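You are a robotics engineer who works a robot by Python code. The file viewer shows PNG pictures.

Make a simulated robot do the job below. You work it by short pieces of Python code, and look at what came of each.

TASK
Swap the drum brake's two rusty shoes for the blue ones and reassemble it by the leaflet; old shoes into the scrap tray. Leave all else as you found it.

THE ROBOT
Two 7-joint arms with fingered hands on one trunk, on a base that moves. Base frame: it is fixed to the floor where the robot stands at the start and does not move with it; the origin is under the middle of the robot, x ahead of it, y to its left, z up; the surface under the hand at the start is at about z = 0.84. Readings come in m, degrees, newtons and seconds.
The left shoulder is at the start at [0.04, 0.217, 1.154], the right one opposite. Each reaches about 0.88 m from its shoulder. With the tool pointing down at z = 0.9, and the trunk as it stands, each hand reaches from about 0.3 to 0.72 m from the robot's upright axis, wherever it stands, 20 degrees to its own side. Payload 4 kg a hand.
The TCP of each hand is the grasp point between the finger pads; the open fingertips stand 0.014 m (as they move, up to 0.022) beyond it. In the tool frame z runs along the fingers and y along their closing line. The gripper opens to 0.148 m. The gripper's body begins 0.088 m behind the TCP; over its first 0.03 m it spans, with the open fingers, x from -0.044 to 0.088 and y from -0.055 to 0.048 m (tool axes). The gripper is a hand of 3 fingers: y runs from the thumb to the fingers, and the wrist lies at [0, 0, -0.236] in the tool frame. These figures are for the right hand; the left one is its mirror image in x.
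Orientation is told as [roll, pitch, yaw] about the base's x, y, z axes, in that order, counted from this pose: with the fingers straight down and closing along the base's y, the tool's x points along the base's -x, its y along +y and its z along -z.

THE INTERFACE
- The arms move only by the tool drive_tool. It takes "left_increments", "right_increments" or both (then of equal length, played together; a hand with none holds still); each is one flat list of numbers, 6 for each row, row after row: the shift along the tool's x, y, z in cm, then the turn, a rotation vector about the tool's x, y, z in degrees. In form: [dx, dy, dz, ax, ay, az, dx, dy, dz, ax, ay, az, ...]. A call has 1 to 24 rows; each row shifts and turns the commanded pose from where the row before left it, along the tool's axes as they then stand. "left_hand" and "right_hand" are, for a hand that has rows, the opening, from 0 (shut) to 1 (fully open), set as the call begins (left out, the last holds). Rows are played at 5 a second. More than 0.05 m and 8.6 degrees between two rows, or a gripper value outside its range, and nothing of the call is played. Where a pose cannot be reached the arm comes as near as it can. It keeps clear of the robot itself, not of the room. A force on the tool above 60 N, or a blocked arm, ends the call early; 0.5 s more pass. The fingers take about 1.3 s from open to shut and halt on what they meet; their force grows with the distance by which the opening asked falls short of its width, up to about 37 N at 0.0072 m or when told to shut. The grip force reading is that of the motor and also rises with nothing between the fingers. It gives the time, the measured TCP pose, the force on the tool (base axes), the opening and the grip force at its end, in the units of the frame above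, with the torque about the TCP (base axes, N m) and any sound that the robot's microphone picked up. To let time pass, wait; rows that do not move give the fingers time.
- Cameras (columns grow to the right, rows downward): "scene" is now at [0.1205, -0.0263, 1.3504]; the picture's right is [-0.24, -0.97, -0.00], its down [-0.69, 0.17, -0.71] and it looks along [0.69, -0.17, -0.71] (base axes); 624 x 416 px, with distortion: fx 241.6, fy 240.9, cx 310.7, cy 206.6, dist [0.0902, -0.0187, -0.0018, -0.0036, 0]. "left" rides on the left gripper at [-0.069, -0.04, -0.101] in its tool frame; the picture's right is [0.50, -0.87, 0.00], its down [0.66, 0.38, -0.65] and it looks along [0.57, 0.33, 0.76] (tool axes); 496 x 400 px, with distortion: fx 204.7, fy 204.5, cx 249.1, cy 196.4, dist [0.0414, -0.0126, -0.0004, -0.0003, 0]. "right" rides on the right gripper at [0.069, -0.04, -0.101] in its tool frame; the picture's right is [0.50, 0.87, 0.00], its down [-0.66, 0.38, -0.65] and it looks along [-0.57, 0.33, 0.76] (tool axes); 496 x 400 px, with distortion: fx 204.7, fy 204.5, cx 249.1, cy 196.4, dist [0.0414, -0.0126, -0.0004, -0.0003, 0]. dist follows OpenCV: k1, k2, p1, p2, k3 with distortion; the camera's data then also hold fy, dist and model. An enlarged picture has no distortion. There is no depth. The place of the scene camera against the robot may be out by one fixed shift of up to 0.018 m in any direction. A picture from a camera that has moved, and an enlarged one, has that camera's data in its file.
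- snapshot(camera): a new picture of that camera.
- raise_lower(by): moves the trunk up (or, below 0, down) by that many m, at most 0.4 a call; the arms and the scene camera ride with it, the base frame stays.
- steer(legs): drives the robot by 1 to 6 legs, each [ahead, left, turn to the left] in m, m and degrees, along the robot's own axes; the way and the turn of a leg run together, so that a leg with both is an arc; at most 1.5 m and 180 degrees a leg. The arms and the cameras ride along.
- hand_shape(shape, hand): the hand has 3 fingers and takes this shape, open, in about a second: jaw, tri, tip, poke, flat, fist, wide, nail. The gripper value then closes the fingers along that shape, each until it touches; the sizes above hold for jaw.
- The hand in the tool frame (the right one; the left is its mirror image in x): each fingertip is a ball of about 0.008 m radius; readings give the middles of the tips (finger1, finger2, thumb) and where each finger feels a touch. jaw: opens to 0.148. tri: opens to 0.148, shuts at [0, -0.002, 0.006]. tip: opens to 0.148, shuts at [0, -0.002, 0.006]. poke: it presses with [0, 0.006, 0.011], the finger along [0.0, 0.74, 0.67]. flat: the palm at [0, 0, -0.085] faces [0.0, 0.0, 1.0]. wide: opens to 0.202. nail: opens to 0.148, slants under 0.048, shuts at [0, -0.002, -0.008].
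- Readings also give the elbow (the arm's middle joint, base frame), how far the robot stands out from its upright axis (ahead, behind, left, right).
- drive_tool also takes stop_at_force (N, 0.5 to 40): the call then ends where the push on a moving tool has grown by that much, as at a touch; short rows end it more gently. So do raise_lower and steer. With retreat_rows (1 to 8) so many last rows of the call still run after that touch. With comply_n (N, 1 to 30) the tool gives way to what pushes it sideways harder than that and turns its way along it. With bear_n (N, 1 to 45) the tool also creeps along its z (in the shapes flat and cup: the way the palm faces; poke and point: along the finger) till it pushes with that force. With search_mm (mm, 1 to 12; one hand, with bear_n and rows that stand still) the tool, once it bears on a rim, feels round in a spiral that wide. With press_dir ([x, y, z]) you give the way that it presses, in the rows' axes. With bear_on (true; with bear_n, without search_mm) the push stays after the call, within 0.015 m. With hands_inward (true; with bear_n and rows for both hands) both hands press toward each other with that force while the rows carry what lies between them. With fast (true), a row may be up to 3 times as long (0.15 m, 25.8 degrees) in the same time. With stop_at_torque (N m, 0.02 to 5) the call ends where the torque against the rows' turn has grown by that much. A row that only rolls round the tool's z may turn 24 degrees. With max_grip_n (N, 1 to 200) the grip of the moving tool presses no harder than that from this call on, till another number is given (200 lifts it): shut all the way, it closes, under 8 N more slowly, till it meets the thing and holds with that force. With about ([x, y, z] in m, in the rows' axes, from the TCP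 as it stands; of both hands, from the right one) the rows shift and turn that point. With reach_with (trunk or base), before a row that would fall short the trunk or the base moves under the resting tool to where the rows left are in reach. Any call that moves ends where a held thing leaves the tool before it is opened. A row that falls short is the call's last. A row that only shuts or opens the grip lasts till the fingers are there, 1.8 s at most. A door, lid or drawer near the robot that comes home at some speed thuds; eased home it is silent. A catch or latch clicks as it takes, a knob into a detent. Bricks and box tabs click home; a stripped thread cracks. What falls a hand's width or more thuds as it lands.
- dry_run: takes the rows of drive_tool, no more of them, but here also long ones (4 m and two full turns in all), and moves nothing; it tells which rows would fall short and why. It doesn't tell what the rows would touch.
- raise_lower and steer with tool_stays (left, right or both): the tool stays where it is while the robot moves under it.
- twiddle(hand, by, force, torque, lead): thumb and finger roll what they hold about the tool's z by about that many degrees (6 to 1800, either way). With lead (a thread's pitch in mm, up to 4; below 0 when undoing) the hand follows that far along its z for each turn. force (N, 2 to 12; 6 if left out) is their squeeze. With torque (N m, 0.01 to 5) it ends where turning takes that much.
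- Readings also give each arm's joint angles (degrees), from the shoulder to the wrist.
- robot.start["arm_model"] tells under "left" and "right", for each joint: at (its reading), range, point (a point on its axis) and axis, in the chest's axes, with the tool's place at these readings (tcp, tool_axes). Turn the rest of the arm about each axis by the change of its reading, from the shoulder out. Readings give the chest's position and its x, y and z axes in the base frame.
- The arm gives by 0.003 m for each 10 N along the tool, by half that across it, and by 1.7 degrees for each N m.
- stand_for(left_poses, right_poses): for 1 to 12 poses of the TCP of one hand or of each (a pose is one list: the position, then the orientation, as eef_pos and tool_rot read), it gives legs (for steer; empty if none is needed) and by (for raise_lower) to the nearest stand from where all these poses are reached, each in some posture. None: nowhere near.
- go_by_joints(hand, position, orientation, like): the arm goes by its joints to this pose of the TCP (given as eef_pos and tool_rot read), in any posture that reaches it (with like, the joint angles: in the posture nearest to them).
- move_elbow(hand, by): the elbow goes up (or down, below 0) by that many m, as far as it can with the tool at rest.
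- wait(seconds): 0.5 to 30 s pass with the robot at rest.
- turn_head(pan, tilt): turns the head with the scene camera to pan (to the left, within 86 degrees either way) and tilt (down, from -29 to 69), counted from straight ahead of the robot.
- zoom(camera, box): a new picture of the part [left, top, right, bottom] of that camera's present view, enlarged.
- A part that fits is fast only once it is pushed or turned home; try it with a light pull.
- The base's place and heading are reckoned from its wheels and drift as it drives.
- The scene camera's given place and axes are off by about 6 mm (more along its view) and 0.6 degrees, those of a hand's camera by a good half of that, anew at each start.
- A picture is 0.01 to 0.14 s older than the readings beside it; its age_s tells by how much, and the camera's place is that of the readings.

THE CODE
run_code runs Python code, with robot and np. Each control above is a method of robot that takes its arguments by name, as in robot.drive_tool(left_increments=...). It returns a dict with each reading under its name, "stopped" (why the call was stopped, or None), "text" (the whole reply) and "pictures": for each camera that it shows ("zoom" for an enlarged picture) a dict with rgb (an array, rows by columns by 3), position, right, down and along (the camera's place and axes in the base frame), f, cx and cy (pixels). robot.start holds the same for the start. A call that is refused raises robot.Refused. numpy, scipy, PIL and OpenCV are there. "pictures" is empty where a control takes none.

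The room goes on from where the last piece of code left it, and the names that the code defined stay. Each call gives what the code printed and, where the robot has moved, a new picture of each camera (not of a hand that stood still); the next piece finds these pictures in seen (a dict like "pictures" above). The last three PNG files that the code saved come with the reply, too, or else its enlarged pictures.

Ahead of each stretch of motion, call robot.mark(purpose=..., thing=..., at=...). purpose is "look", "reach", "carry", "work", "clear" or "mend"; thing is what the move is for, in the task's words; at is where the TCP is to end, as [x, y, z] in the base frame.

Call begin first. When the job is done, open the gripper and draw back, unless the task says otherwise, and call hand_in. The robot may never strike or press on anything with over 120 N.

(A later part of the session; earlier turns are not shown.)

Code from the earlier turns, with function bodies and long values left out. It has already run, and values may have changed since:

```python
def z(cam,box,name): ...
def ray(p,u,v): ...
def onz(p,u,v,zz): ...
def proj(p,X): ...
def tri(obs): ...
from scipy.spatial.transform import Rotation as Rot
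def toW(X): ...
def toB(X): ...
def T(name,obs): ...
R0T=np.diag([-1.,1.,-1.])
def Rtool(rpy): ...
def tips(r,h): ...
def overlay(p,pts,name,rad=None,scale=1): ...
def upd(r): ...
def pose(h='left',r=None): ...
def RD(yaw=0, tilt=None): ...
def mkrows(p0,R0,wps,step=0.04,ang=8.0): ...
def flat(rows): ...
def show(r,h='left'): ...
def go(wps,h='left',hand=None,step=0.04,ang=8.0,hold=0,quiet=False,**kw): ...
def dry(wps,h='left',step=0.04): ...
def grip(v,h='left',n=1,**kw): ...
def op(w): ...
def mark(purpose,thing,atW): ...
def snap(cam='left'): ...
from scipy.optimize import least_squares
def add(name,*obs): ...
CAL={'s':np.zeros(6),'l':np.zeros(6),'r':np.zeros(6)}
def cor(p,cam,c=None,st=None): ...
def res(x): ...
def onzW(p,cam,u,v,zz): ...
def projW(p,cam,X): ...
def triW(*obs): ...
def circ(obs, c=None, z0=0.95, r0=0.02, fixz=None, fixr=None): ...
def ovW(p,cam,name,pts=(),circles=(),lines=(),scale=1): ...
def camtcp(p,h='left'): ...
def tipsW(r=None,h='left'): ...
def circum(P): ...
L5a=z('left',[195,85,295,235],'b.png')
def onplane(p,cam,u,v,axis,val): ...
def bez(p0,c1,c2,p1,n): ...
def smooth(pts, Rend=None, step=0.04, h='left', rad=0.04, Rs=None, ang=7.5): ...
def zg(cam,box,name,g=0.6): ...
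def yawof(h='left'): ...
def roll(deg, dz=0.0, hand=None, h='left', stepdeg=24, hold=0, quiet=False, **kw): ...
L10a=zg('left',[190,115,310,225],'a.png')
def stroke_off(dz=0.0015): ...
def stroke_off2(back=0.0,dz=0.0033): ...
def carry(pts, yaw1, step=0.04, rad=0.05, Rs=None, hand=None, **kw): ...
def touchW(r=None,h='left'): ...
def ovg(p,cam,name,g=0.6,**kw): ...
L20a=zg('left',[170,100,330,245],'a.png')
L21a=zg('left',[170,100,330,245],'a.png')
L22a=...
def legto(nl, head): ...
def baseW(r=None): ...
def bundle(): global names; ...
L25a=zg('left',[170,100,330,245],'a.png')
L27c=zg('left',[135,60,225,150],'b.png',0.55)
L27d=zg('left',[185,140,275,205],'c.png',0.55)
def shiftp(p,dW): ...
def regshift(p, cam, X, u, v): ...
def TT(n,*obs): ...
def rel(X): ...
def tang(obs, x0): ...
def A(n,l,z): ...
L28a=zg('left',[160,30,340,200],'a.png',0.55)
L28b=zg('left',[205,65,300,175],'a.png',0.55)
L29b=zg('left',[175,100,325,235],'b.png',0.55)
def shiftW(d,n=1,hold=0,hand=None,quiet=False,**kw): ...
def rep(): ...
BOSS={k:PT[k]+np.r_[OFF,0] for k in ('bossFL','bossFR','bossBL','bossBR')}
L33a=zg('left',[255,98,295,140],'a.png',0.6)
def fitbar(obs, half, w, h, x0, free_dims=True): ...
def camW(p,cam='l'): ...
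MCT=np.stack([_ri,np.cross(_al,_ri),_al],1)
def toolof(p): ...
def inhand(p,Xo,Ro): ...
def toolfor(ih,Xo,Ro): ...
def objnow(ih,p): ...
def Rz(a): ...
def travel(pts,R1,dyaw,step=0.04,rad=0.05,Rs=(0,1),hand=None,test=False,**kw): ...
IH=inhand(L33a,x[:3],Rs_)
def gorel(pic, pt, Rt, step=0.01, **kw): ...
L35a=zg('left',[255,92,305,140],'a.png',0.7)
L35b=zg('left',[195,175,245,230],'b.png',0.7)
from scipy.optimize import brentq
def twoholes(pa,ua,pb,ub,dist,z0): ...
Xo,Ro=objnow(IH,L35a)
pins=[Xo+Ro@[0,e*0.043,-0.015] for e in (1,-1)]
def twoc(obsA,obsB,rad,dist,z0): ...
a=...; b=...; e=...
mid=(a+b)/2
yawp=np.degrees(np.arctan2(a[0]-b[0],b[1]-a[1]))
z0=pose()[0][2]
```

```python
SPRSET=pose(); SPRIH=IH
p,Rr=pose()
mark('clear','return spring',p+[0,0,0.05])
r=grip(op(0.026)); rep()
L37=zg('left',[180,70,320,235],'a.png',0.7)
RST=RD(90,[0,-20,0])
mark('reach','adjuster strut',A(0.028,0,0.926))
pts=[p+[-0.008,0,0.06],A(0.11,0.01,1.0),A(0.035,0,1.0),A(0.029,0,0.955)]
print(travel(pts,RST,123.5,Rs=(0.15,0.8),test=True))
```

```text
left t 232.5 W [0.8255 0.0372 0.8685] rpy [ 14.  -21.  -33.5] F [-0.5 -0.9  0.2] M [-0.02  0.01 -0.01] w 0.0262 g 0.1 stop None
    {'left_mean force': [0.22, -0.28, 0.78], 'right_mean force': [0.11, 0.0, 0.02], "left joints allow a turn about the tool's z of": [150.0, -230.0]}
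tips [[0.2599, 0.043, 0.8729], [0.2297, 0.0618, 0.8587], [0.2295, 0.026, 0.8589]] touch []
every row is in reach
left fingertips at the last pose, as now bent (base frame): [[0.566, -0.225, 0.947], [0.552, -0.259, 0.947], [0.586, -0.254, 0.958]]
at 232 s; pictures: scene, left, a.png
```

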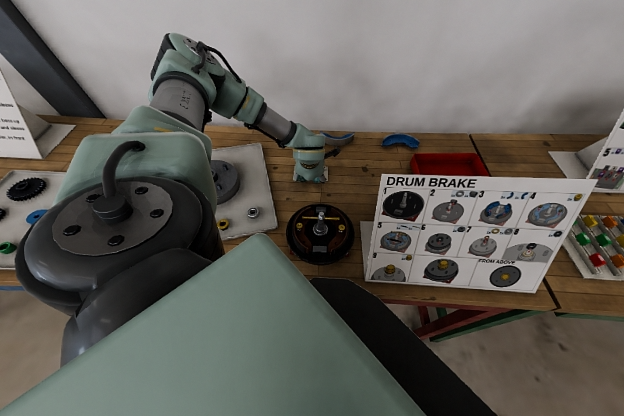

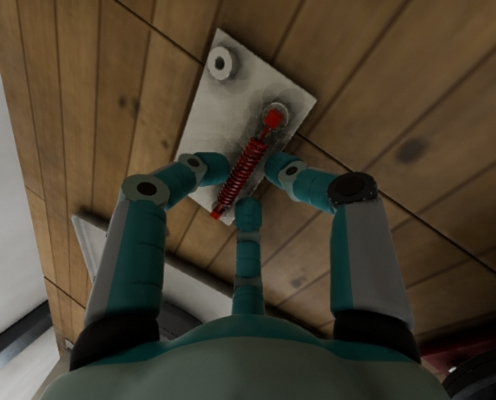

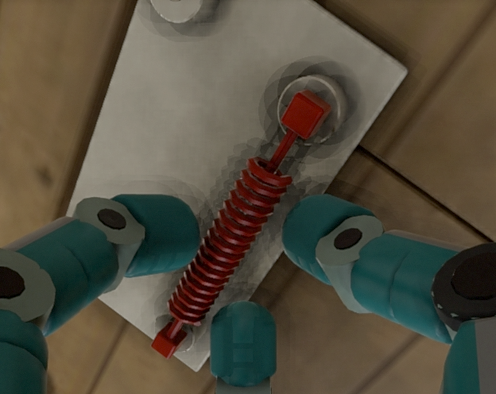

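```python
RST=RD(-30,[0,-20,0])
pts=[p+[-0.008,0,0.06],A(0.12,0.01,0.985),A(0.045,0,0.985),A(0.030,0,0.952)]
r=travel(pts,RST,0,Rs=(0.15,0.8),hand=op(0.020),step=0.035); rep()
L38=zg('left',[170,60,330,230],'a.png',0.55)
S38=zg('scene',[290,190,354,250],'b.png',0.55)
print(r['left_joint angles'])
```

```text
left t 235.0 W [ 0.6188 -0.0054  0.9528] rpy [ 10.3 -16.8 -31.3] F [-0.1  0.6  0.3] M [ 0.01  0.03 -0.01] w 0.02 g 0.1 stop None
    {"left joints allow a turn about the tool's z of": [170.0, -190.0]}
tips [[0.049, 0.0001, 0.9531], [0.0238, 0.0158, 0.9446], [0.0239, -0.0147, 0.9432]] touch []
[88.6, 59.9, -125.3, 139.3, -164.5, 97.4, -15.4]
at 235 s; pictures: scene, left, a.png, b.png
```

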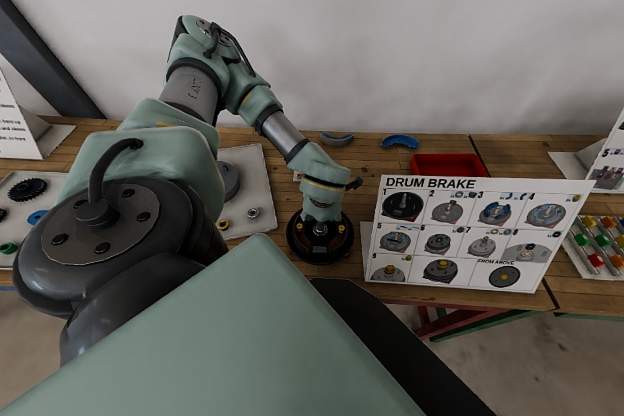

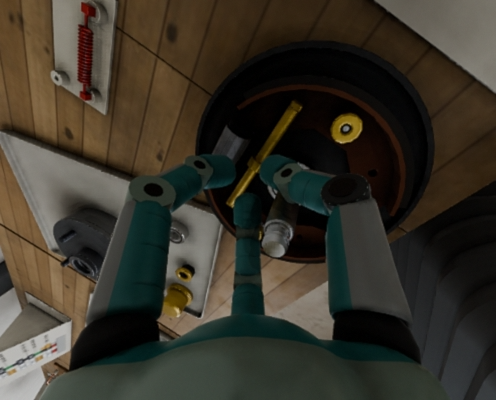

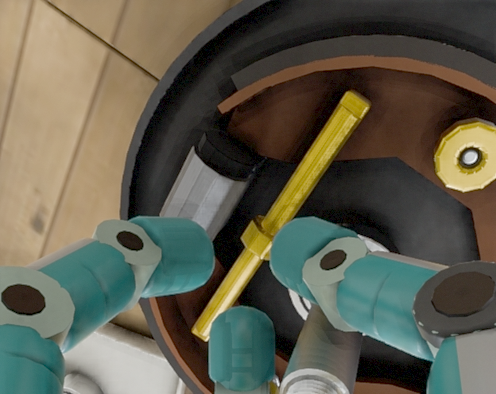

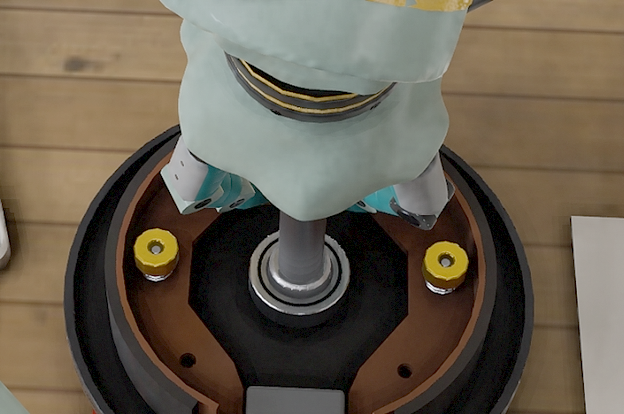

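```python
L38a=zg('left',[278,92,312,124],'a.png',0.55)
L38b=zg('left',[218,150,272,214],'b.png',0.55)
L38c=zg('left',[255,215,305,265],'c.png',0.55)
```

```text
at 235 s; pictures: a.png, b.png, c.png
```

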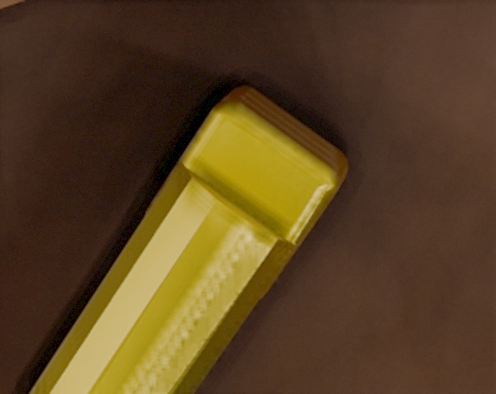

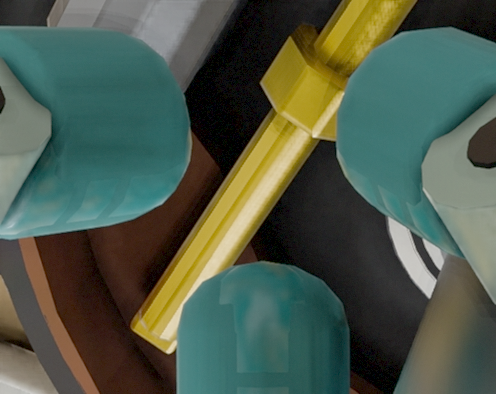

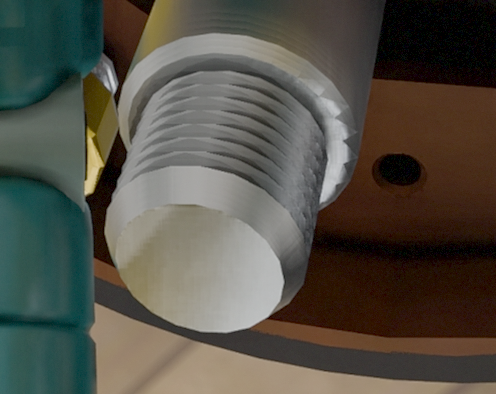

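```python
a,b=twoholes(L38a,(277,140),L38b,(152,342),0.1063,0.917); print(rel(a),rel(b))
TT('R end',('l',L38a,277,140),('l',L27d,424,160)); TT('L end',('l',L38b,152,342),('l',L27c,371,98))
TT('spindle',('l',L38c,198,268),('l',L27d,99,257))
print(circ([('l',L38c,[(114,255),(284,280),(180,205),(215,332)])],z0=0.9865,fixr=0.0054))
TT('cupR',('l',L38,467,160),('l',L27d,309,263),('l',L28a,259,356))
TT('cupL',('l',L27c,220,176),('l',L28a,412,143),('l',L29b if False else L28b,489,100))
TT('holeL',('l',L38c,399,172),('l',L33a,322,135))
print(rel(toolof(L38a)[0]),rel(pose()[0]))
print(twoholes(L29b,(329,66),L29b,(150,345),0.086,0.917))
```

```text
[ 0.0348 -0.0513  0.9122] [0.0324 0.055  0.9122]
R end [ 0.0358 -0.0518  0.9134] [1. 1.]
L end [0.0337 0.0533 0.9136] [1.4 1.4]
spindle [0.0012 0.0001 0.9865] [0.8 0.8]
{'z': np.float64(0.9902), 'r': 0.0054, 'c': array([ 0.5906, -0.0089]), 'rms': np.float64(0.08)}
cupR [ 0.0016 -0.0576  0.9211] [1.2 1.7 1. ]
cupL [-0.0006  0.058   0.9201] [0.2 0.5 0.3]
holeL [-0.0409  0.043   0.9048] [0.2 0.2]
[0.0294 0.0007 0.9524] [0.03   0.0008 0.9528]
(array([0.5492, 0.0366, 0.914 ]), array([ 0.5508, -0.0493,  0.914 ]))
at 235 s; pictures: none, as the robot has not moved
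```

```python
def tool_circle(p,pts,rad,zt0):
    pt,Rt=toolof(p)
    def f(x):
        out=[]
        for u,v in pts:
            o,d=ray(cor(p,'l'),u,v); o=Rt.T@(toW(o)-pt); d=Rt.T@toW(d); X=o+d*(x[2]-o[2])/d[2]
            out.append(1000*(np.linalg.norm(X[:2]-x[:2])-rad))
        return out
    s=least_squares(f,[0,0,zt0],x_scale=0.001); return np.round(s.x,4),np.round(s.fun,2)
def tcirc(t): return circum(np.array(t))
ovg(L20a,'l','a.png',scale=2); ovg(L25a,'l','b.png',scale=2); ovg(L21a,'l','c.png',scale=2)
print('hub in hand',tool_circle(L25a,[(132,243),(346,240),(240,158),(240,327)],0.0252,-0.004),tcirc([[-0.0239,0.0161],[0.0243,0.0146],[0.0004,-0.0293]]))
print('cap top',tool_circle(L5a,[(155,302),(333,305),(244,244),(244,372)],0.0192,-0.015),tcirc([[-0.0246,0.0157],[0.0207,0.0131],[0.0002,-0.0263]]))
print('nut',tool_circle(L10a,[(196,216),(277,216),(311,266),(278,318),(194,317),(161,265)],0.0141,0.0),tcirc([[-0.0156,0.0076],[0.015,0.0076],[0.0001,-0.0174]]))
print('bearing',tool_circle(L22a,[(167,262),(319,262),(243,203),(243,320)],0.0178,-0.008),tcirc([[-0.0187,0.0108],[0.0191,0.011],[0.0006,-0.0239]]))
```

```text
hub in hand (array([ 0.0004,  0.0008, -0.0046]), array([-0.2 , -0.2 ,  0.22,  0.17])) (array([-0.0003, -0.0005]), np.float64(0.028840986295583924))
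cap top (array([-0.0031,  0.0009, -0.0187]), array([ 0.26,  0.26, -0.31, -0.22])) (array([-0.0028,  0.0003]), np.float64(0.02673806559987215))
nut (array([0.0018, 0.0017, 0.    ]), array([ 0.08,  0.17, -0.29,  0.16,  0.06, -0.19])) (array([-0.0003, -0.0002]), np.float64(0.017183256325853956))
bearing (array([ 0.0023,  0.0009, -0.0075]), array([-0.14, -0.14,  0.14,  0.12])) (array([ 0.0003, -0.0014]), np.float64(0.02253341015340718))
at 235 s; pictures: a.png, b.png, c.png
```

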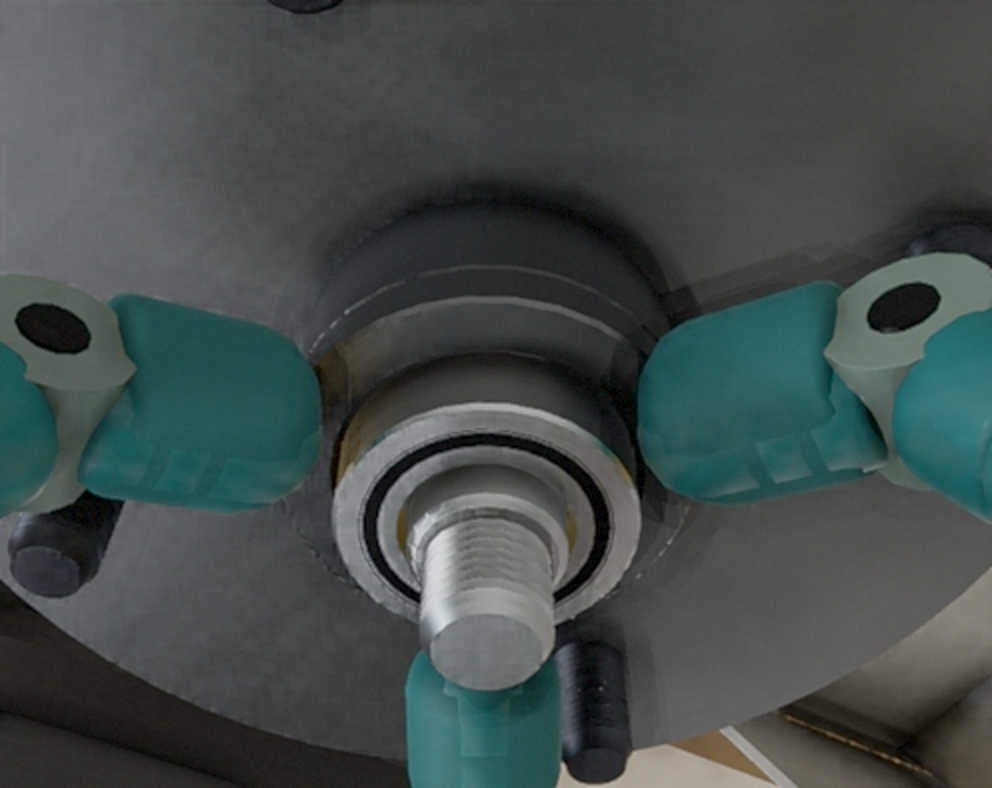

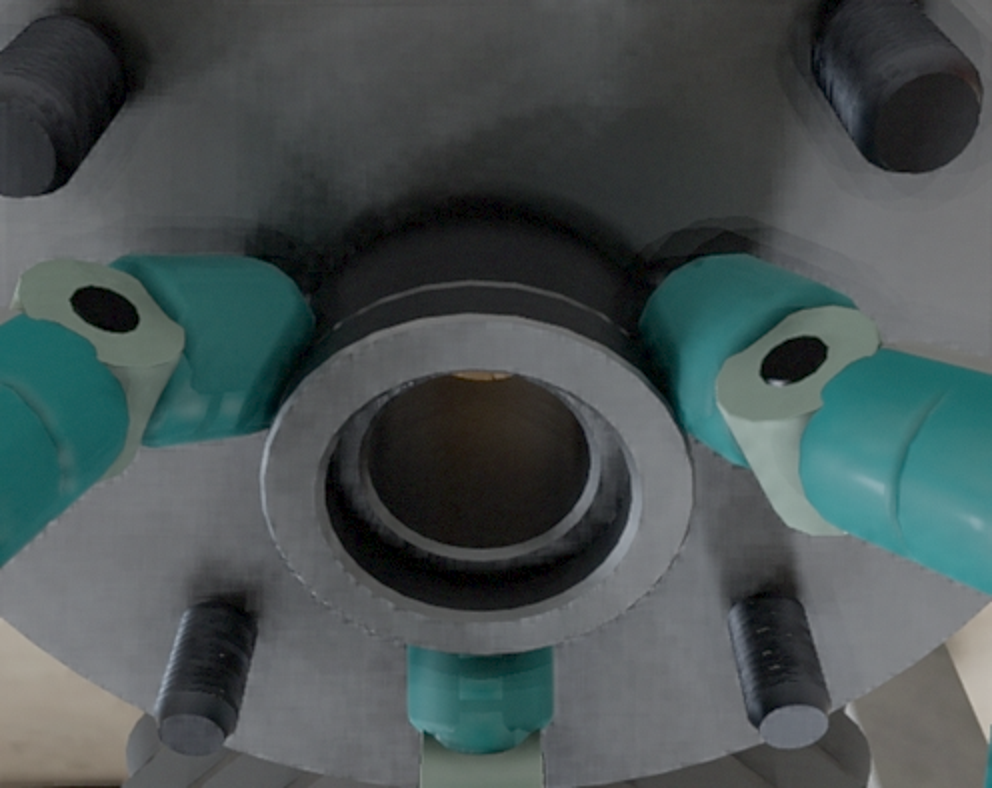

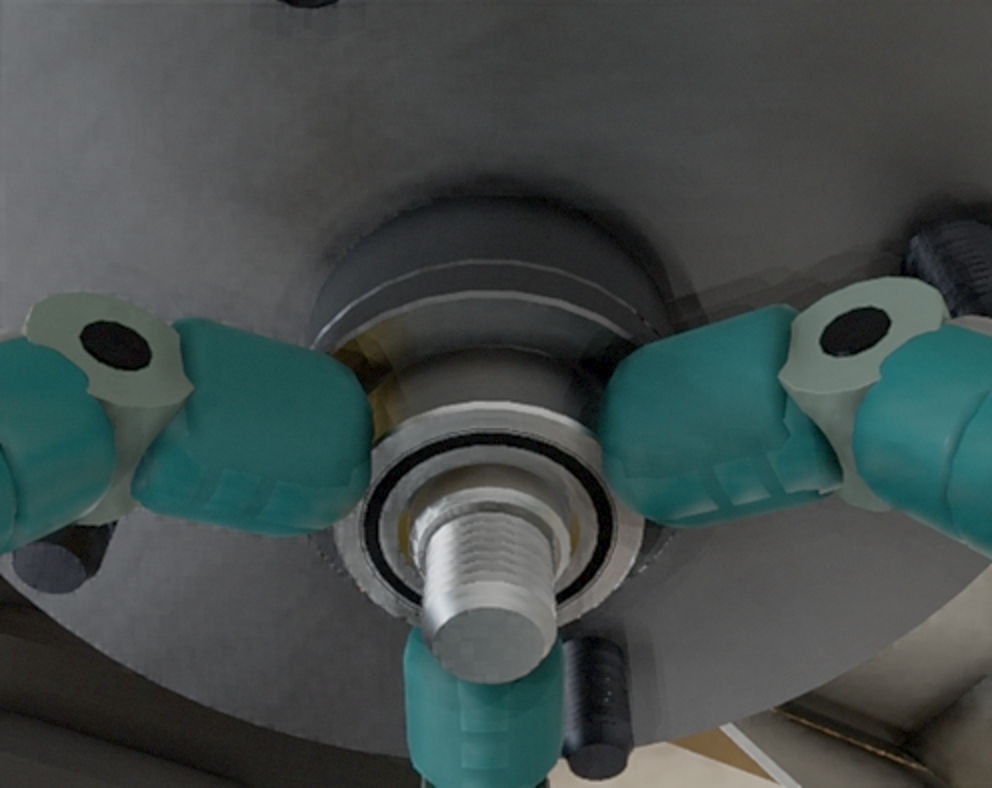

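```python
CAL['l'][:3]+=MCT.T@np.array([-0.0007,-0.0009,0])
a,b=twoholes(L38a,(277,140),L38b,(152,342),0.1063,0.917); print(rel(a),rel(b),rel((a+b)/2))
r=shiftW([-0.003,0.0003,-0.014],n=3,hand=op(0.0165),hold=1); rep()
L39=zg('left',[200,130,300,225],'a.png',0.55)
p,_=pose()
r=shiftW([0,0,-0.017],n=10,stop_at_force=2.5); rep()
L40=zg('left',[200,130,300,225],'b.png',0.55)
S40=zg('scene',[296,195,346,235],'c.png',0.55)
```

```text
[ 0.035  -0.0524  0.9122] [0.0325 0.0539 0.9122] [0.0338 0.0007 0.9122]
left t 236.2 W [ 0.6164 -0.005   0.9403] rpy [ 10.3 -16.8 -31.3] F [-0.9  0.4 -0.5] M [0. 0. 0.] w 0.0149 g 0.1 stop None
    {"left joints allow a turn about the tool's z of": [170.0, -180.0]}
tips [[0.0444, 0.0012, 0.9406], [0.0227, 0.014, 0.9325], [0.023, -0.0128, 0.9322]] touch []
left t 238.7 W [ 0.6151 -0.0063  0.9233] rpy [ 10.3 -16.8 -31.3] F [1.  1.1 2.3] M [-0.04  0.04 -0.06] w 0.0156 g 0.1 stop None
    {'left_touch': [None, [0.0168, 0.0029, 0.0081], [0.0058, -0.0164, 0.0079]], "left joints allow a turn about the tool's z of": [170.0, -170.0]}
tips [[0.0431, -0.0001, 0.9236], [0.0214, 0.0127, 0.9155], [0.0217, -0.0141, 0.9152]] touch [[0.0167, 0.0108, 0.9113], [0.0166, -0.0114, 0.9114]]
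at 239 s; pictures: scene, left, a.png, b.png, c.png
```

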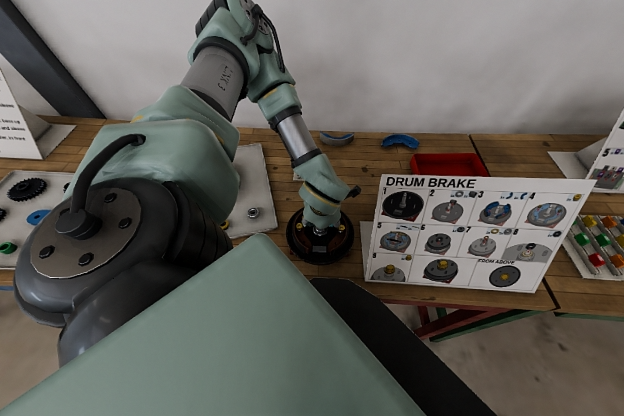

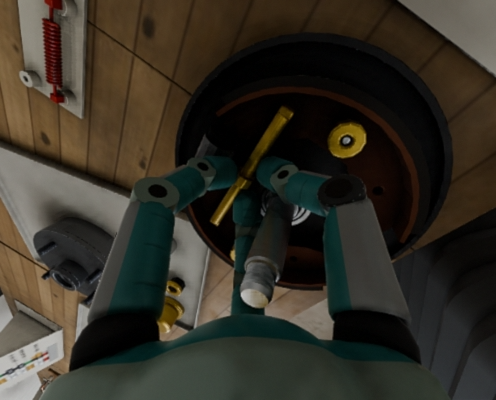

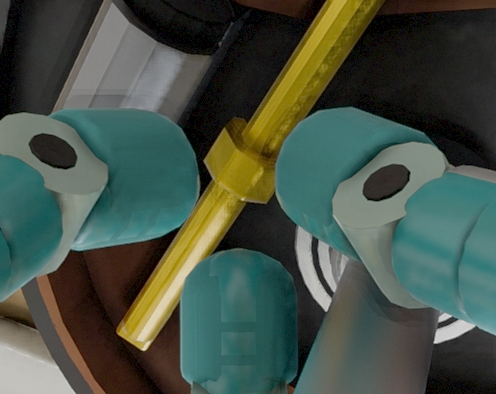

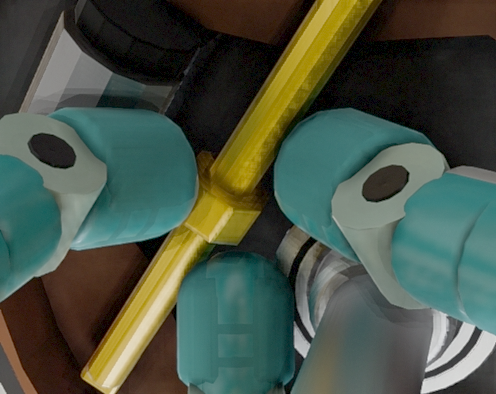

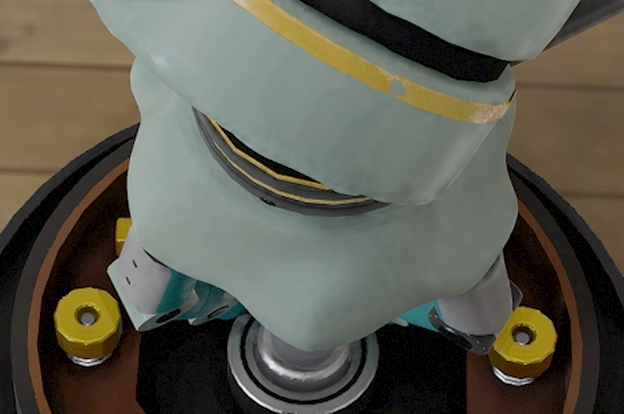

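```python
r=shiftW([0.0018,0.0003,-0.002],n=3,stop_at_force=2.5); rep()
r=grip(0,n=5,max_grip_n=20); rep()
L41=zg('left',[200,130,300,225],'a.png',0.55)
L41f=zg('left',[195,95,315,235],'b.png',0.55)
```

```text
left t 239.7 W [ 0.616  -0.006   0.9222] rpy [ 10.3 -16.9 -31.4] F [-0.2 -0.7  2.9] M [ 0.03 -0.02 -0.02] w 0.018 g 0.1 stop None
    {'left_touch': [[-0.0137, 0.0079, 0.0104], [0.018, 0.0029, 0.0077], [0.0073, -0.0173, 0.0076]], "left joints allow a turn about the tool's z of": [170.0, -170.0]}
tips [[0.0429, 0.0005, 0.9207], [0.0214, 0.0144, 0.9149], [0.0225, -0.0138, 0.9141]] touch [[0.0456, 0.0003, 0.9177], [0.0164, 0.0117, 0.9102], [0.0157, -0.0111, 0.91]]
left t 241.3 W [ 0.6152 -0.0075  0.9221] rpy [ 10.3 -16.8 -31.4] F [-0.9 -1.8  4.7] M [ 0.02 -0.01  0.05] w 0.0054 g 19.7 stop None
    {'left_mean force': [-0.59, -0.4, 3.77], 'left_touch': [[-0.009, 0.0058, 0.0068], [0.0039, 0.0038, 0.0075], [-0.0007, -0.0027, 0.0075]], 'right_mean force': [-0.22, -0.16, -0.11], "left joints allow a turn about the tool's z of": [170.0, -170.0]}
tips [[0.0437, -0.0007, 0.9232], [0.0248, 0.0038, 0.9156], [0.0254, -0.0069, 0.917]] touch [[0.0388, -0.0007, 0.9193], [0.0275, 0.004, 0.9146], [0.0282, -0.004, 0.9148]]
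at 241 s; pictures: scene, left, a.png, b.png
```

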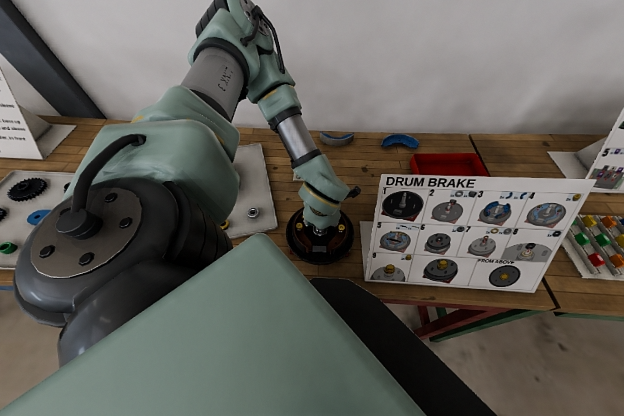

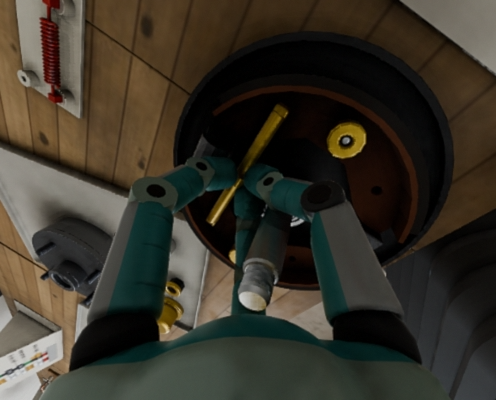

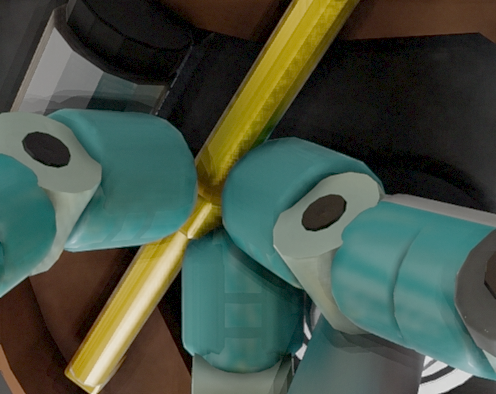

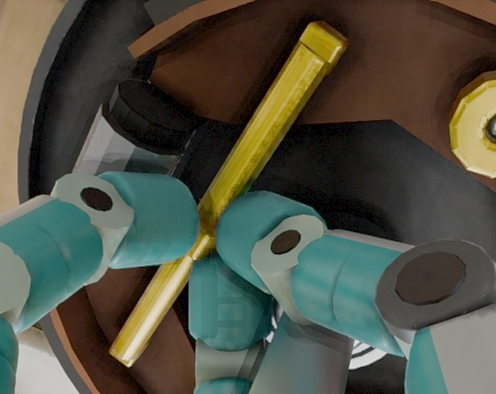

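```python
mark('work','adjuster strut',A(0.027,0,0.94))
r=shiftW([0,0,0.0055],n=3,hold=2); rep()
L42f=zg('left',[195,95,315,235],'a.png',0.55)
r=upd(robot.wait(seconds=1.0)); show(r); rep()
L42g=zg('left',[195,95,315,235],'b.png',0.55)
```

```text
left t 242.7 W [ 0.6145 -0.0048  0.9282] rpy [ 10.4 -16.9 -31.3] F [-1.6  0.9  6.6] M [ 0.02 -0.07  0.03] w 0.004 g 19.7 stop None
    {'left_mean force': [-0.39, 0.56, 5.26], 'left_touch': [[-0.0086, 0.0044, 0.012], None, None], 'right_mean force': [-0.06, 0.03, -0.11], "left joints allow a turn about the tool's z of": [170.0, -170.0]}
tips [[0.0374, 0.0003, 0.9287], [0.0243, 0.0078, 0.9225], [0.0256, -0.0004, 0.9235]] touch [[0.0388, 0.001, 0.9202]]
left t 243.7 W [ 0.6146 -0.0047  0.9283] rpy [ 10.4 -16.8 -31.3] F [-2.2  1.7  7. ] M [ 0.01 -0.03  0.03] w 0.004 g 20.3 stop None
    {'left_mean force': [-1.76, 1.57, 7.04], 'left_touch': [[-0.0077, 0.0039, 0.0121], None, None], 'right_mean force': [-0.21, -0.16, -0.24]}
tips [[0.0375, 0.0004, 0.9288], [0.0243, 0.0079, 0.9226], [0.0257, -0.0003, 0.9236]] touch [[0.038, 0.0011, 0.9198]]
at 244 s; pictures: scene, left, a.png, b.png
```

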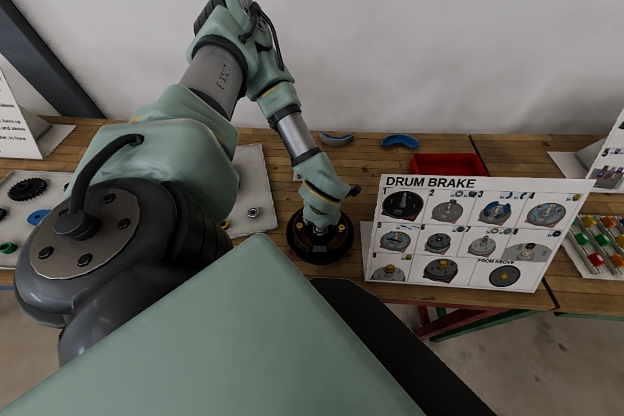

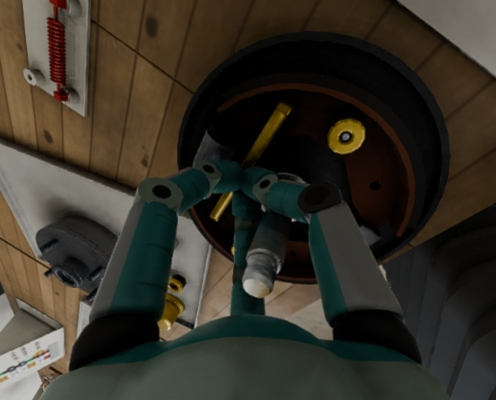

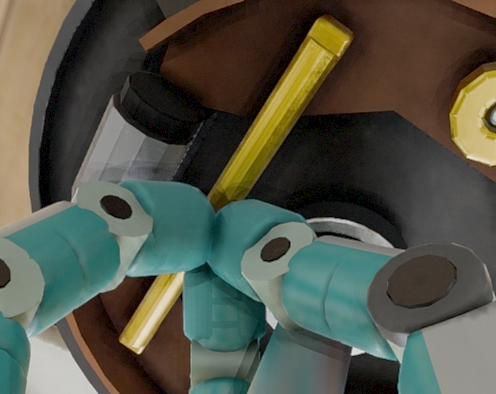

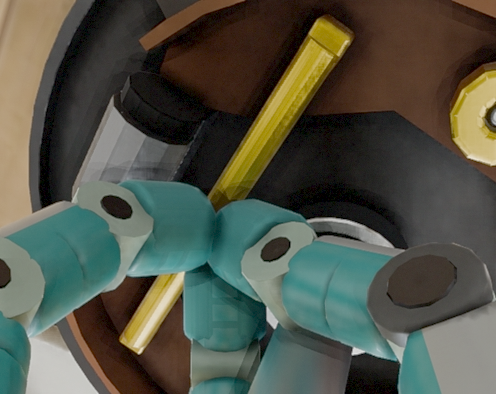

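```python
mark('mend','adjuster strut',A(0.027,0,0.922))
r=shiftW([0,0,0.002],n=1,hold=3,hand=op(0.0175)); rep()
t=rel(tipsW()); d=np.array([0.0440-t[0,0],0.0004-t[:,1].mean(),0]); print(d)
r=shiftW(d+[0,0,-0.002],n=1)
r=shiftW([0,0,-0.010],n=7,stop_at_force=3); rep()
L43=zg('left',[195,95,315,235],'a.png',0.55)
```

```text
left t 244.9 W [ 0.6149 -0.0046  0.9282] rpy [ 10.3 -16.8 -31.3] F [ 0.8 -0.6 -0.4] M [-0.02 -0.01 -0.02] w 0.0175 g 0.0 stop None
    {'left_mean force': [0.03, -0.05, 0.41], 'right_mean force': [-0.19, -0.31, -0.18], "left joints allow a turn about the tool's z of": [170.0, -170.0]}
tips [[0.0434, 0.0021, 0.9278], [0.0204, 0.0178, 0.9193], [0.0196, -0.0127, 0.92]] touch []
[ 0.0006 -0.002   0.    ]
left t 245.6 W [ 0.6158 -0.0074  0.9261] rpy [ 10.3 -16.8 -31.3] F [ 0.4 -0.4  0.7] M [ 0.02 -0.01 -0.01] w 0.0175 g 0.1 stop None
    {"left joints allow a turn about the tool's z of": [170.0, -170.0]}
left t 247.2 W [ 0.6167 -0.008   0.9235] rpy [ 10.3 -16.8 -31.4] F [-1.7  1.   2.9] M [ 0.02 -0.02  0.  ] w 0.0163 g 0.1 stop stopped in row 5 (left hand): the force on the tool changed by as much as was asked; the commanded pose now lies on the row's line, as far along as the tool got
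    {'left_touch': [[-0.015, 0.0105, 0.0095], [0.0183, 0.003, 0.0087], None], "left joints allow a turn about the tool's z of": [170.0, -170.0], 'stopped in row 5 (left hand)': "the force on the tool changed by as much as was asked; the commanded pose now lies on the row's line, as far along as the tool got"}
tips [[0.0439, -0.0008, 0.9229], [0.0232, 0.014, 0.9156], [0.0213, -0.0161, 0.9153]] touch [[0.0483, -0.0001, 0.9207], [0.0173, 0.01, 0.9105]]
at 247 s; pictures: scene, left, a.png
```

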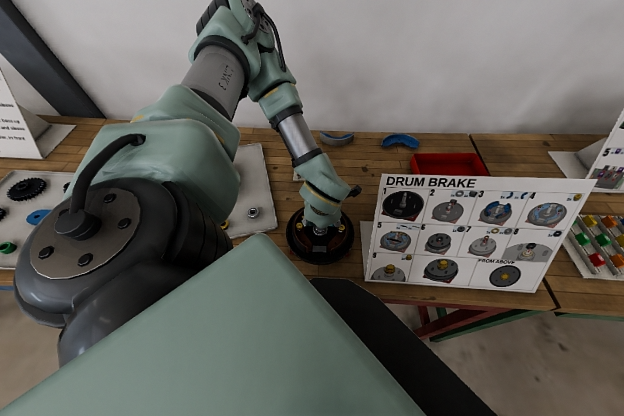

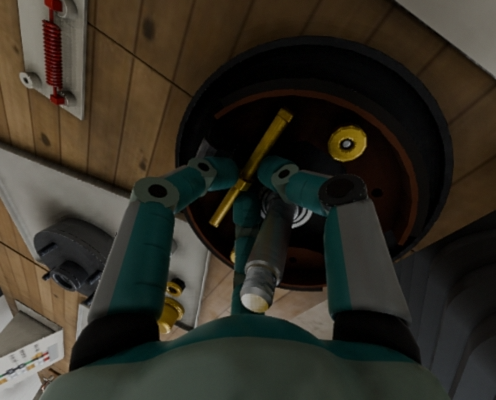

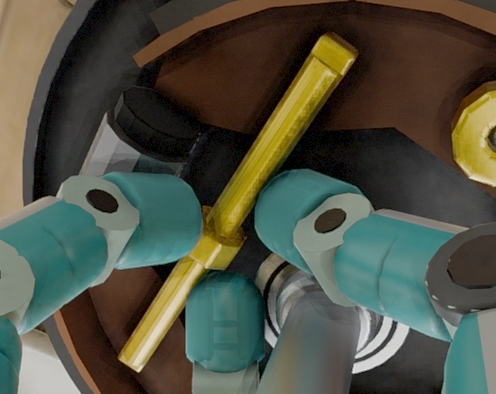

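```python
r=shiftW([-0.0005,0.0007,-0.0012],n=1,hold=9,hand=0,max_grip_n=5); rep()
r=upd(robot.wait(seconds=0.6)); show(r); rep()
L44=zg('left',[195,95,315,235],'a.png',0.55)
r=shiftW([0,0,0.0065],n=4,hold=2); rep()
L45=zg('left',[195,95,315,235],'b.png',0.55)
```

```text
left t 249.3 W [ 0.6168 -0.0075  0.9231] rpy [ 10.3 -16.8 -31.3] F [-2.8  1.1  4.1] M [ 0.01 -0.01 -0.02] w 0.0068 g 4.9 stop None
    {'left_mean force': [-1.56, 1.4, 2.43], 'left_touch': [[-0.0108, 0.004, 0.0082], [0.0047, 0.0049, 0.0072], [-0.0003, -0.004, 0.008]], 'right_mean force': [-0.06, -0.18, -0.01], "left joints allow a turn about the tool's z of": [170.0, -170.0]}
tips [[0.0438, -0.0018, 0.9231], [0.0246, 0.0086, 0.9151], [0.026, -0.0096, 0.9162]] touch [[0.0415, -0.0031, 0.9192], [0.0289, 0.0054, 0.9158], [0.0291, -0.0048, 0.915]]
left t 249.9 W [ 0.6168 -0.0075  0.9231] rpy [ 10.3 -16.8 -31.3] F [-1.1 -0.   3.5] M [ 0.02 -0.03  0.01] w 0.0068 g 4.8 stop None
    {'left_mean force': [-1.27, 1.32, 2.88], 'left_touch': [[-0.0094, 0.0049, 0.0082], [0.004, 0.0037, 0.0081], [-0.001, -0.0038, 0.0084]], 'right_mean force': [0.16, 0.35, -0.04]}
tips [[0.0438, -0.0018, 0.9231], [0.0246, 0.0086, 0.9151], [0.026, -0.0096, 0.9162]] touch [[0.0408, -0.0017, 0.9189], [0.0292, 0.004, 0.9149], [0.0299, -0.005, 0.9148]]
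left t 251.6 W [ 0.6159 -0.0059  0.9283] rpy [ 10.3 -16.8 -31.3] F [-0.4 -0.7 -0.6] M [ 0.01  0.02 -0.06] w 0.0079 g 3.8 stop None
    {'left_mean force': [-0.2, -0.07, -0.47], 'left_touch': [[-0.0094, 0.0047, 0.0065], [0.0031, 0.0037, 0.0084], [-0.0017, -0.0026, 0.0069]], 'right_mean force': [-0.09, -0.09, 0.22], "left joints allow a turn about the tool's z of": [170.0, -170.0]}
tips [[0.0437, 0.0009, 0.9287], [0.0247, 0.0098, 0.9211], [0.0251, -0.0081, 0.9214]] touch [[0.0392, -0.0003, 0.9257], [0.0291, 0.0051, 0.9201], [0.0296, -0.0028, 0.9218]]
at 252 s; pictures: scene, left, a.png, b.png
```

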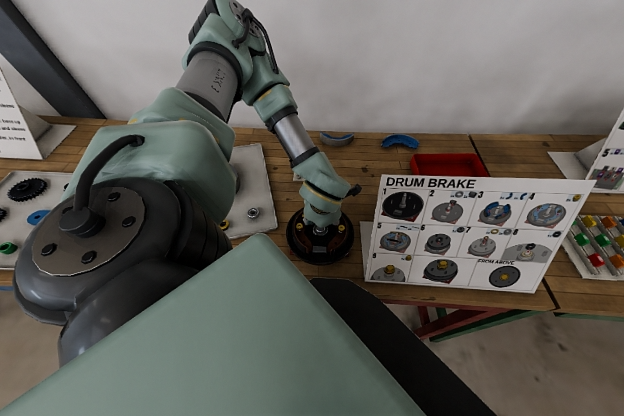

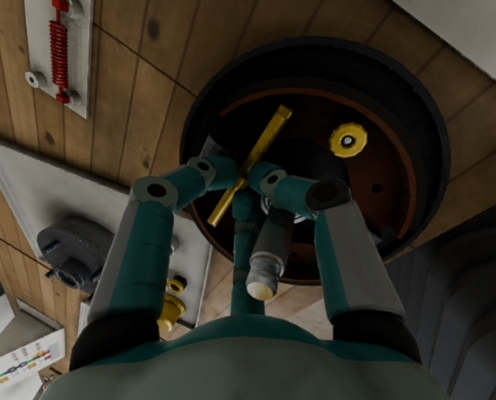

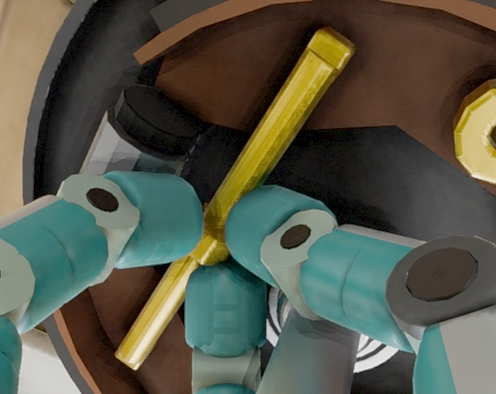

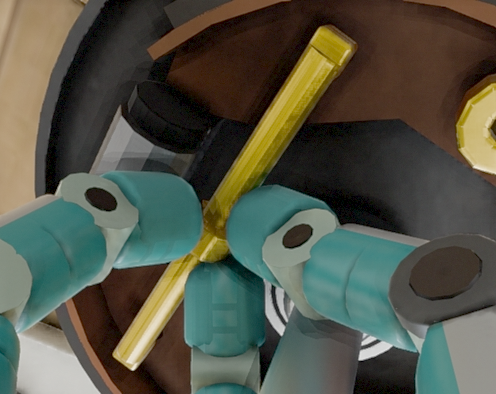

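```python
mark('carry','adjuster strut',(BOSS['bossBL']+BOSS['bossBR'])/2+[-0.008,0,0.022])
r=shiftW([0,0,0.006],n=4,hold=4); rep()
L46=zg('left',[195,95,315,235],'a.png',0.55)
L46a=zg('left',[268,96,302,128],'b.png',0.55)
L46b=zg('left',[200,198,234,230],'c.png',0.55)
```

```text
left t 253.2 W [ 0.617  -0.0062  0.9327] rpy [ 10.3 -16.8 -31.3] F [-0.4  0.1 -0.3] M [0. 0. 0.] w 0.0066 g 3.4 stop None
    {'left_mean force': [-0.09, -0.01, -0.34], 'left_touch': [[-0.0086, 0.0057, 0.0078], [0.0036, 0.0039, 0.0079], [-0.0009, -0.0027, 0.0071]], 'right_mean force': [-0.2, -0.12, -0.32], "left joints allow a turn about the tool's z of": [170.0, -180.0]}
tips [[0.0438, -0.001, 0.9321], [0.0264, 0.0097, 0.9249], [0.0258, -0.0075, 0.9267]] touch [[0.0406, 0.0007, 0.9288], [0.0298, 0.0052, 0.9249], [0.0301, -0.0027, 0.9258]]
at 253 s; pictures: scene, left, a.png, b.png, c.png
```

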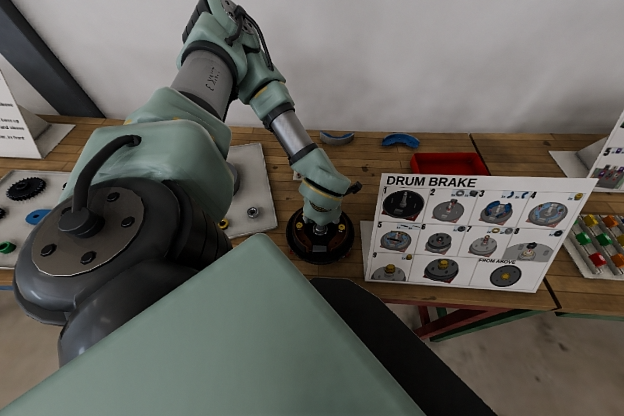

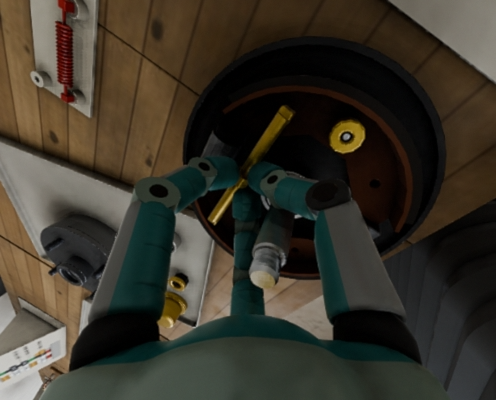

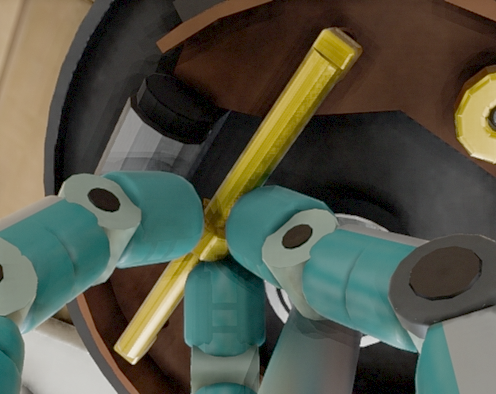

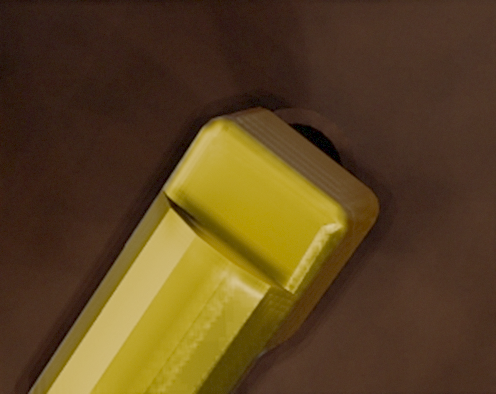

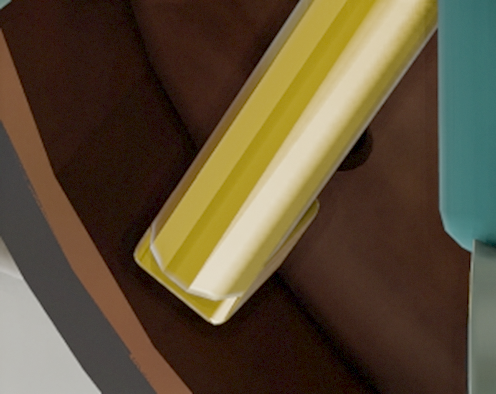

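```python
ob0=[('l',L38a,-1,1,1,0,218,103),('l',L38a,-1,-1,1,0,337,178),('l',L38a,-1,1,1,1,244,82),('l',L38a,-1,-1,1,1,350,158),('l',L38b,1,1,1,0,129,327),('l',L38b,1,-1,1,0,172,355)]
x,e=fitbar(ob0,0.0493,0.0075,0.008,A(0.034,0,0.913),False); print(rel(x[:3]),np.degrees(x[3:6]),x[6:],e)
roll0=x[4]
ob=[('l',L46a,-1,1,1,0,215,113),('l',L46a,-1,-1,1,0,349,214),('l',L46a,-1,1,1,1,262,104),('l',L46a,-1,-1,1,1,383,201),('l',L46b,1,1,1,0,132,257),('l',L46b,1,-1,1,0,216,327),('l',L46b,1,-1,-1,1,320,203)]
x,e=fitbar(ob,0.0493,0.0075,0.008,A(0.034,0,0.923),False); print(rel(x[:3]),np.degrees(x[3:6]),x[6:],e)
IH=inhand(L46a,x[:3],Rot.from_rotvec(x[3:6]).as_matrix())
BR=np.array([0.882,-0.0095,0.855]); mid=BR+Rz(0.7)@[0,0.0493,0]
pt,Rt=toolfor(IH,mid+[0,0,0.008+0.022],Rz(0.7)); print(pt,Rot.from_matrix(Rt@R0T).as_euler('xyz',degrees=True))
p,_=pose()
pts=[p+[0.003,0,0.035],[0.76,0.02,0.965],pt+[-0.01,0,0.04],pt]
print(travel(pts,Rt,0,Rs=(0.2,0.9),test=True))
```

```text
[0.0338 0.0001 0.9145] [-1.506   0.6799  1.1411] [0.0075 0.008 ] [ 1.2 -2.4 -0.4  1.6 -1.6 -0.4  0.6  1.2  1.2  0.2 -0.5 -0.2 -0.1  0. ]
[0.0369 0.0003 0.9228] [ 0.0979  7.0567 -0.3169] [0.0075 0.008 ] [ 0.9 -0.7 -0.4  0.6 -1.2 -0.1  0.5  0.3  0.2 -0.2 -0.2 -0.3  0.1  0.5 -0.1  0. ]
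[0.8724 0.0387 0.8937] [ 14.2112 -22.8075 -31.6976]
every row is in reach
left fingertips at the last pose, as now bent (base frame): [[0.833, -0.311, 0.896], [0.821, -0.296, 0.886], [0.814, -0.312, 0.888]]
at 253 s; pictures: scene
```

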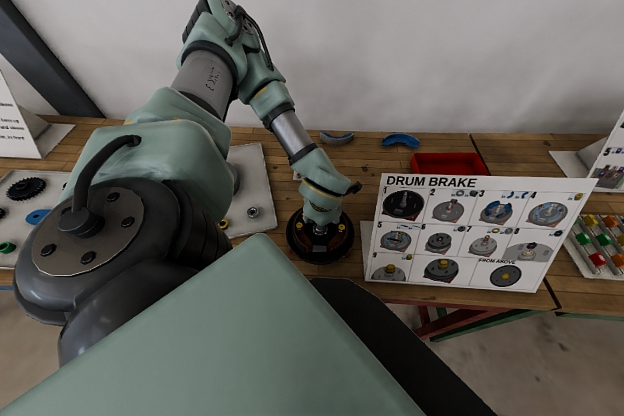

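```python
r=travel(pts,Rt,0,Rs=(0.2,0.9),step=0.022); rep()
L47=zg('left',[195,75,325,235],'a.png',0.7)
L47a=zg('left',[266,84,316,132],'b.png',0.7)
L47b=zg('left',[200,180,252,230],'c.png',0.7)
```

```text
left t 255.9 W [0.7983 0.0264 0.9553] rpy [ 12.7 -21.  -31.4] F [0.1 0.1 0. ] M [-0.05 -0.01  0.  ] w 0.0 g 0.0 stop stopped in row 12 (left hand): the held thing left the tool; the commanded pose is now the measured one
    {"left joints allow a turn about the tool's z of": [140.0, -230.0], 'heard': 'thud', 'stopped in row 12 (left hand)': 'the held thing left the tool; the commanded pose is now the measured one'}
tips [[0.221, 0.0327, 0.9539], [0.21, 0.0404, 0.9474], [0.2093, 0.0266, 0.9482]] touch []
at 256 s; pictures: scene, left, a.png, b.png, c.png
```

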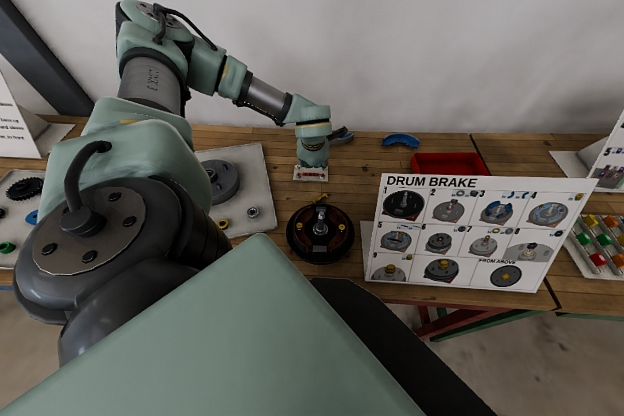

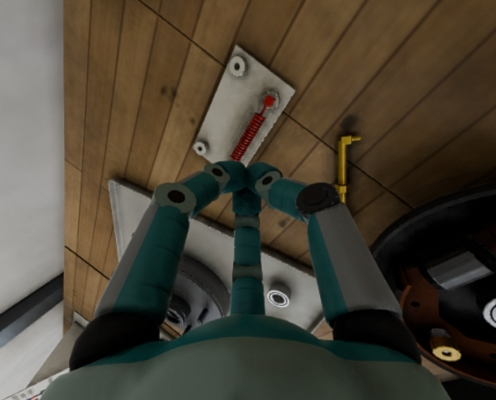

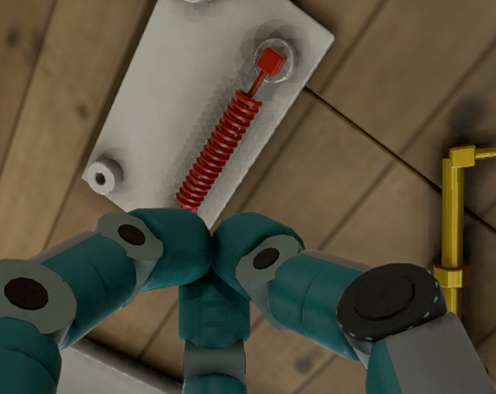

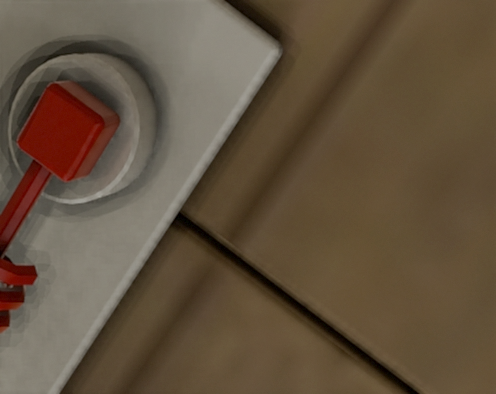

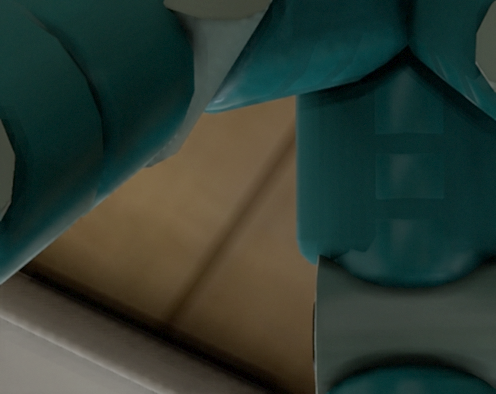

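```python
L48=zg('left',[315,120,385,215],'a.png',0.7)
S48=zg('scene',[295,180,345,215],'b.png',0.7)
S48b=zg('scene',[282,198,360,270],'c.png',0.55)
```

```text
at 256 s; pictures: a.png, b.png, c.png
```

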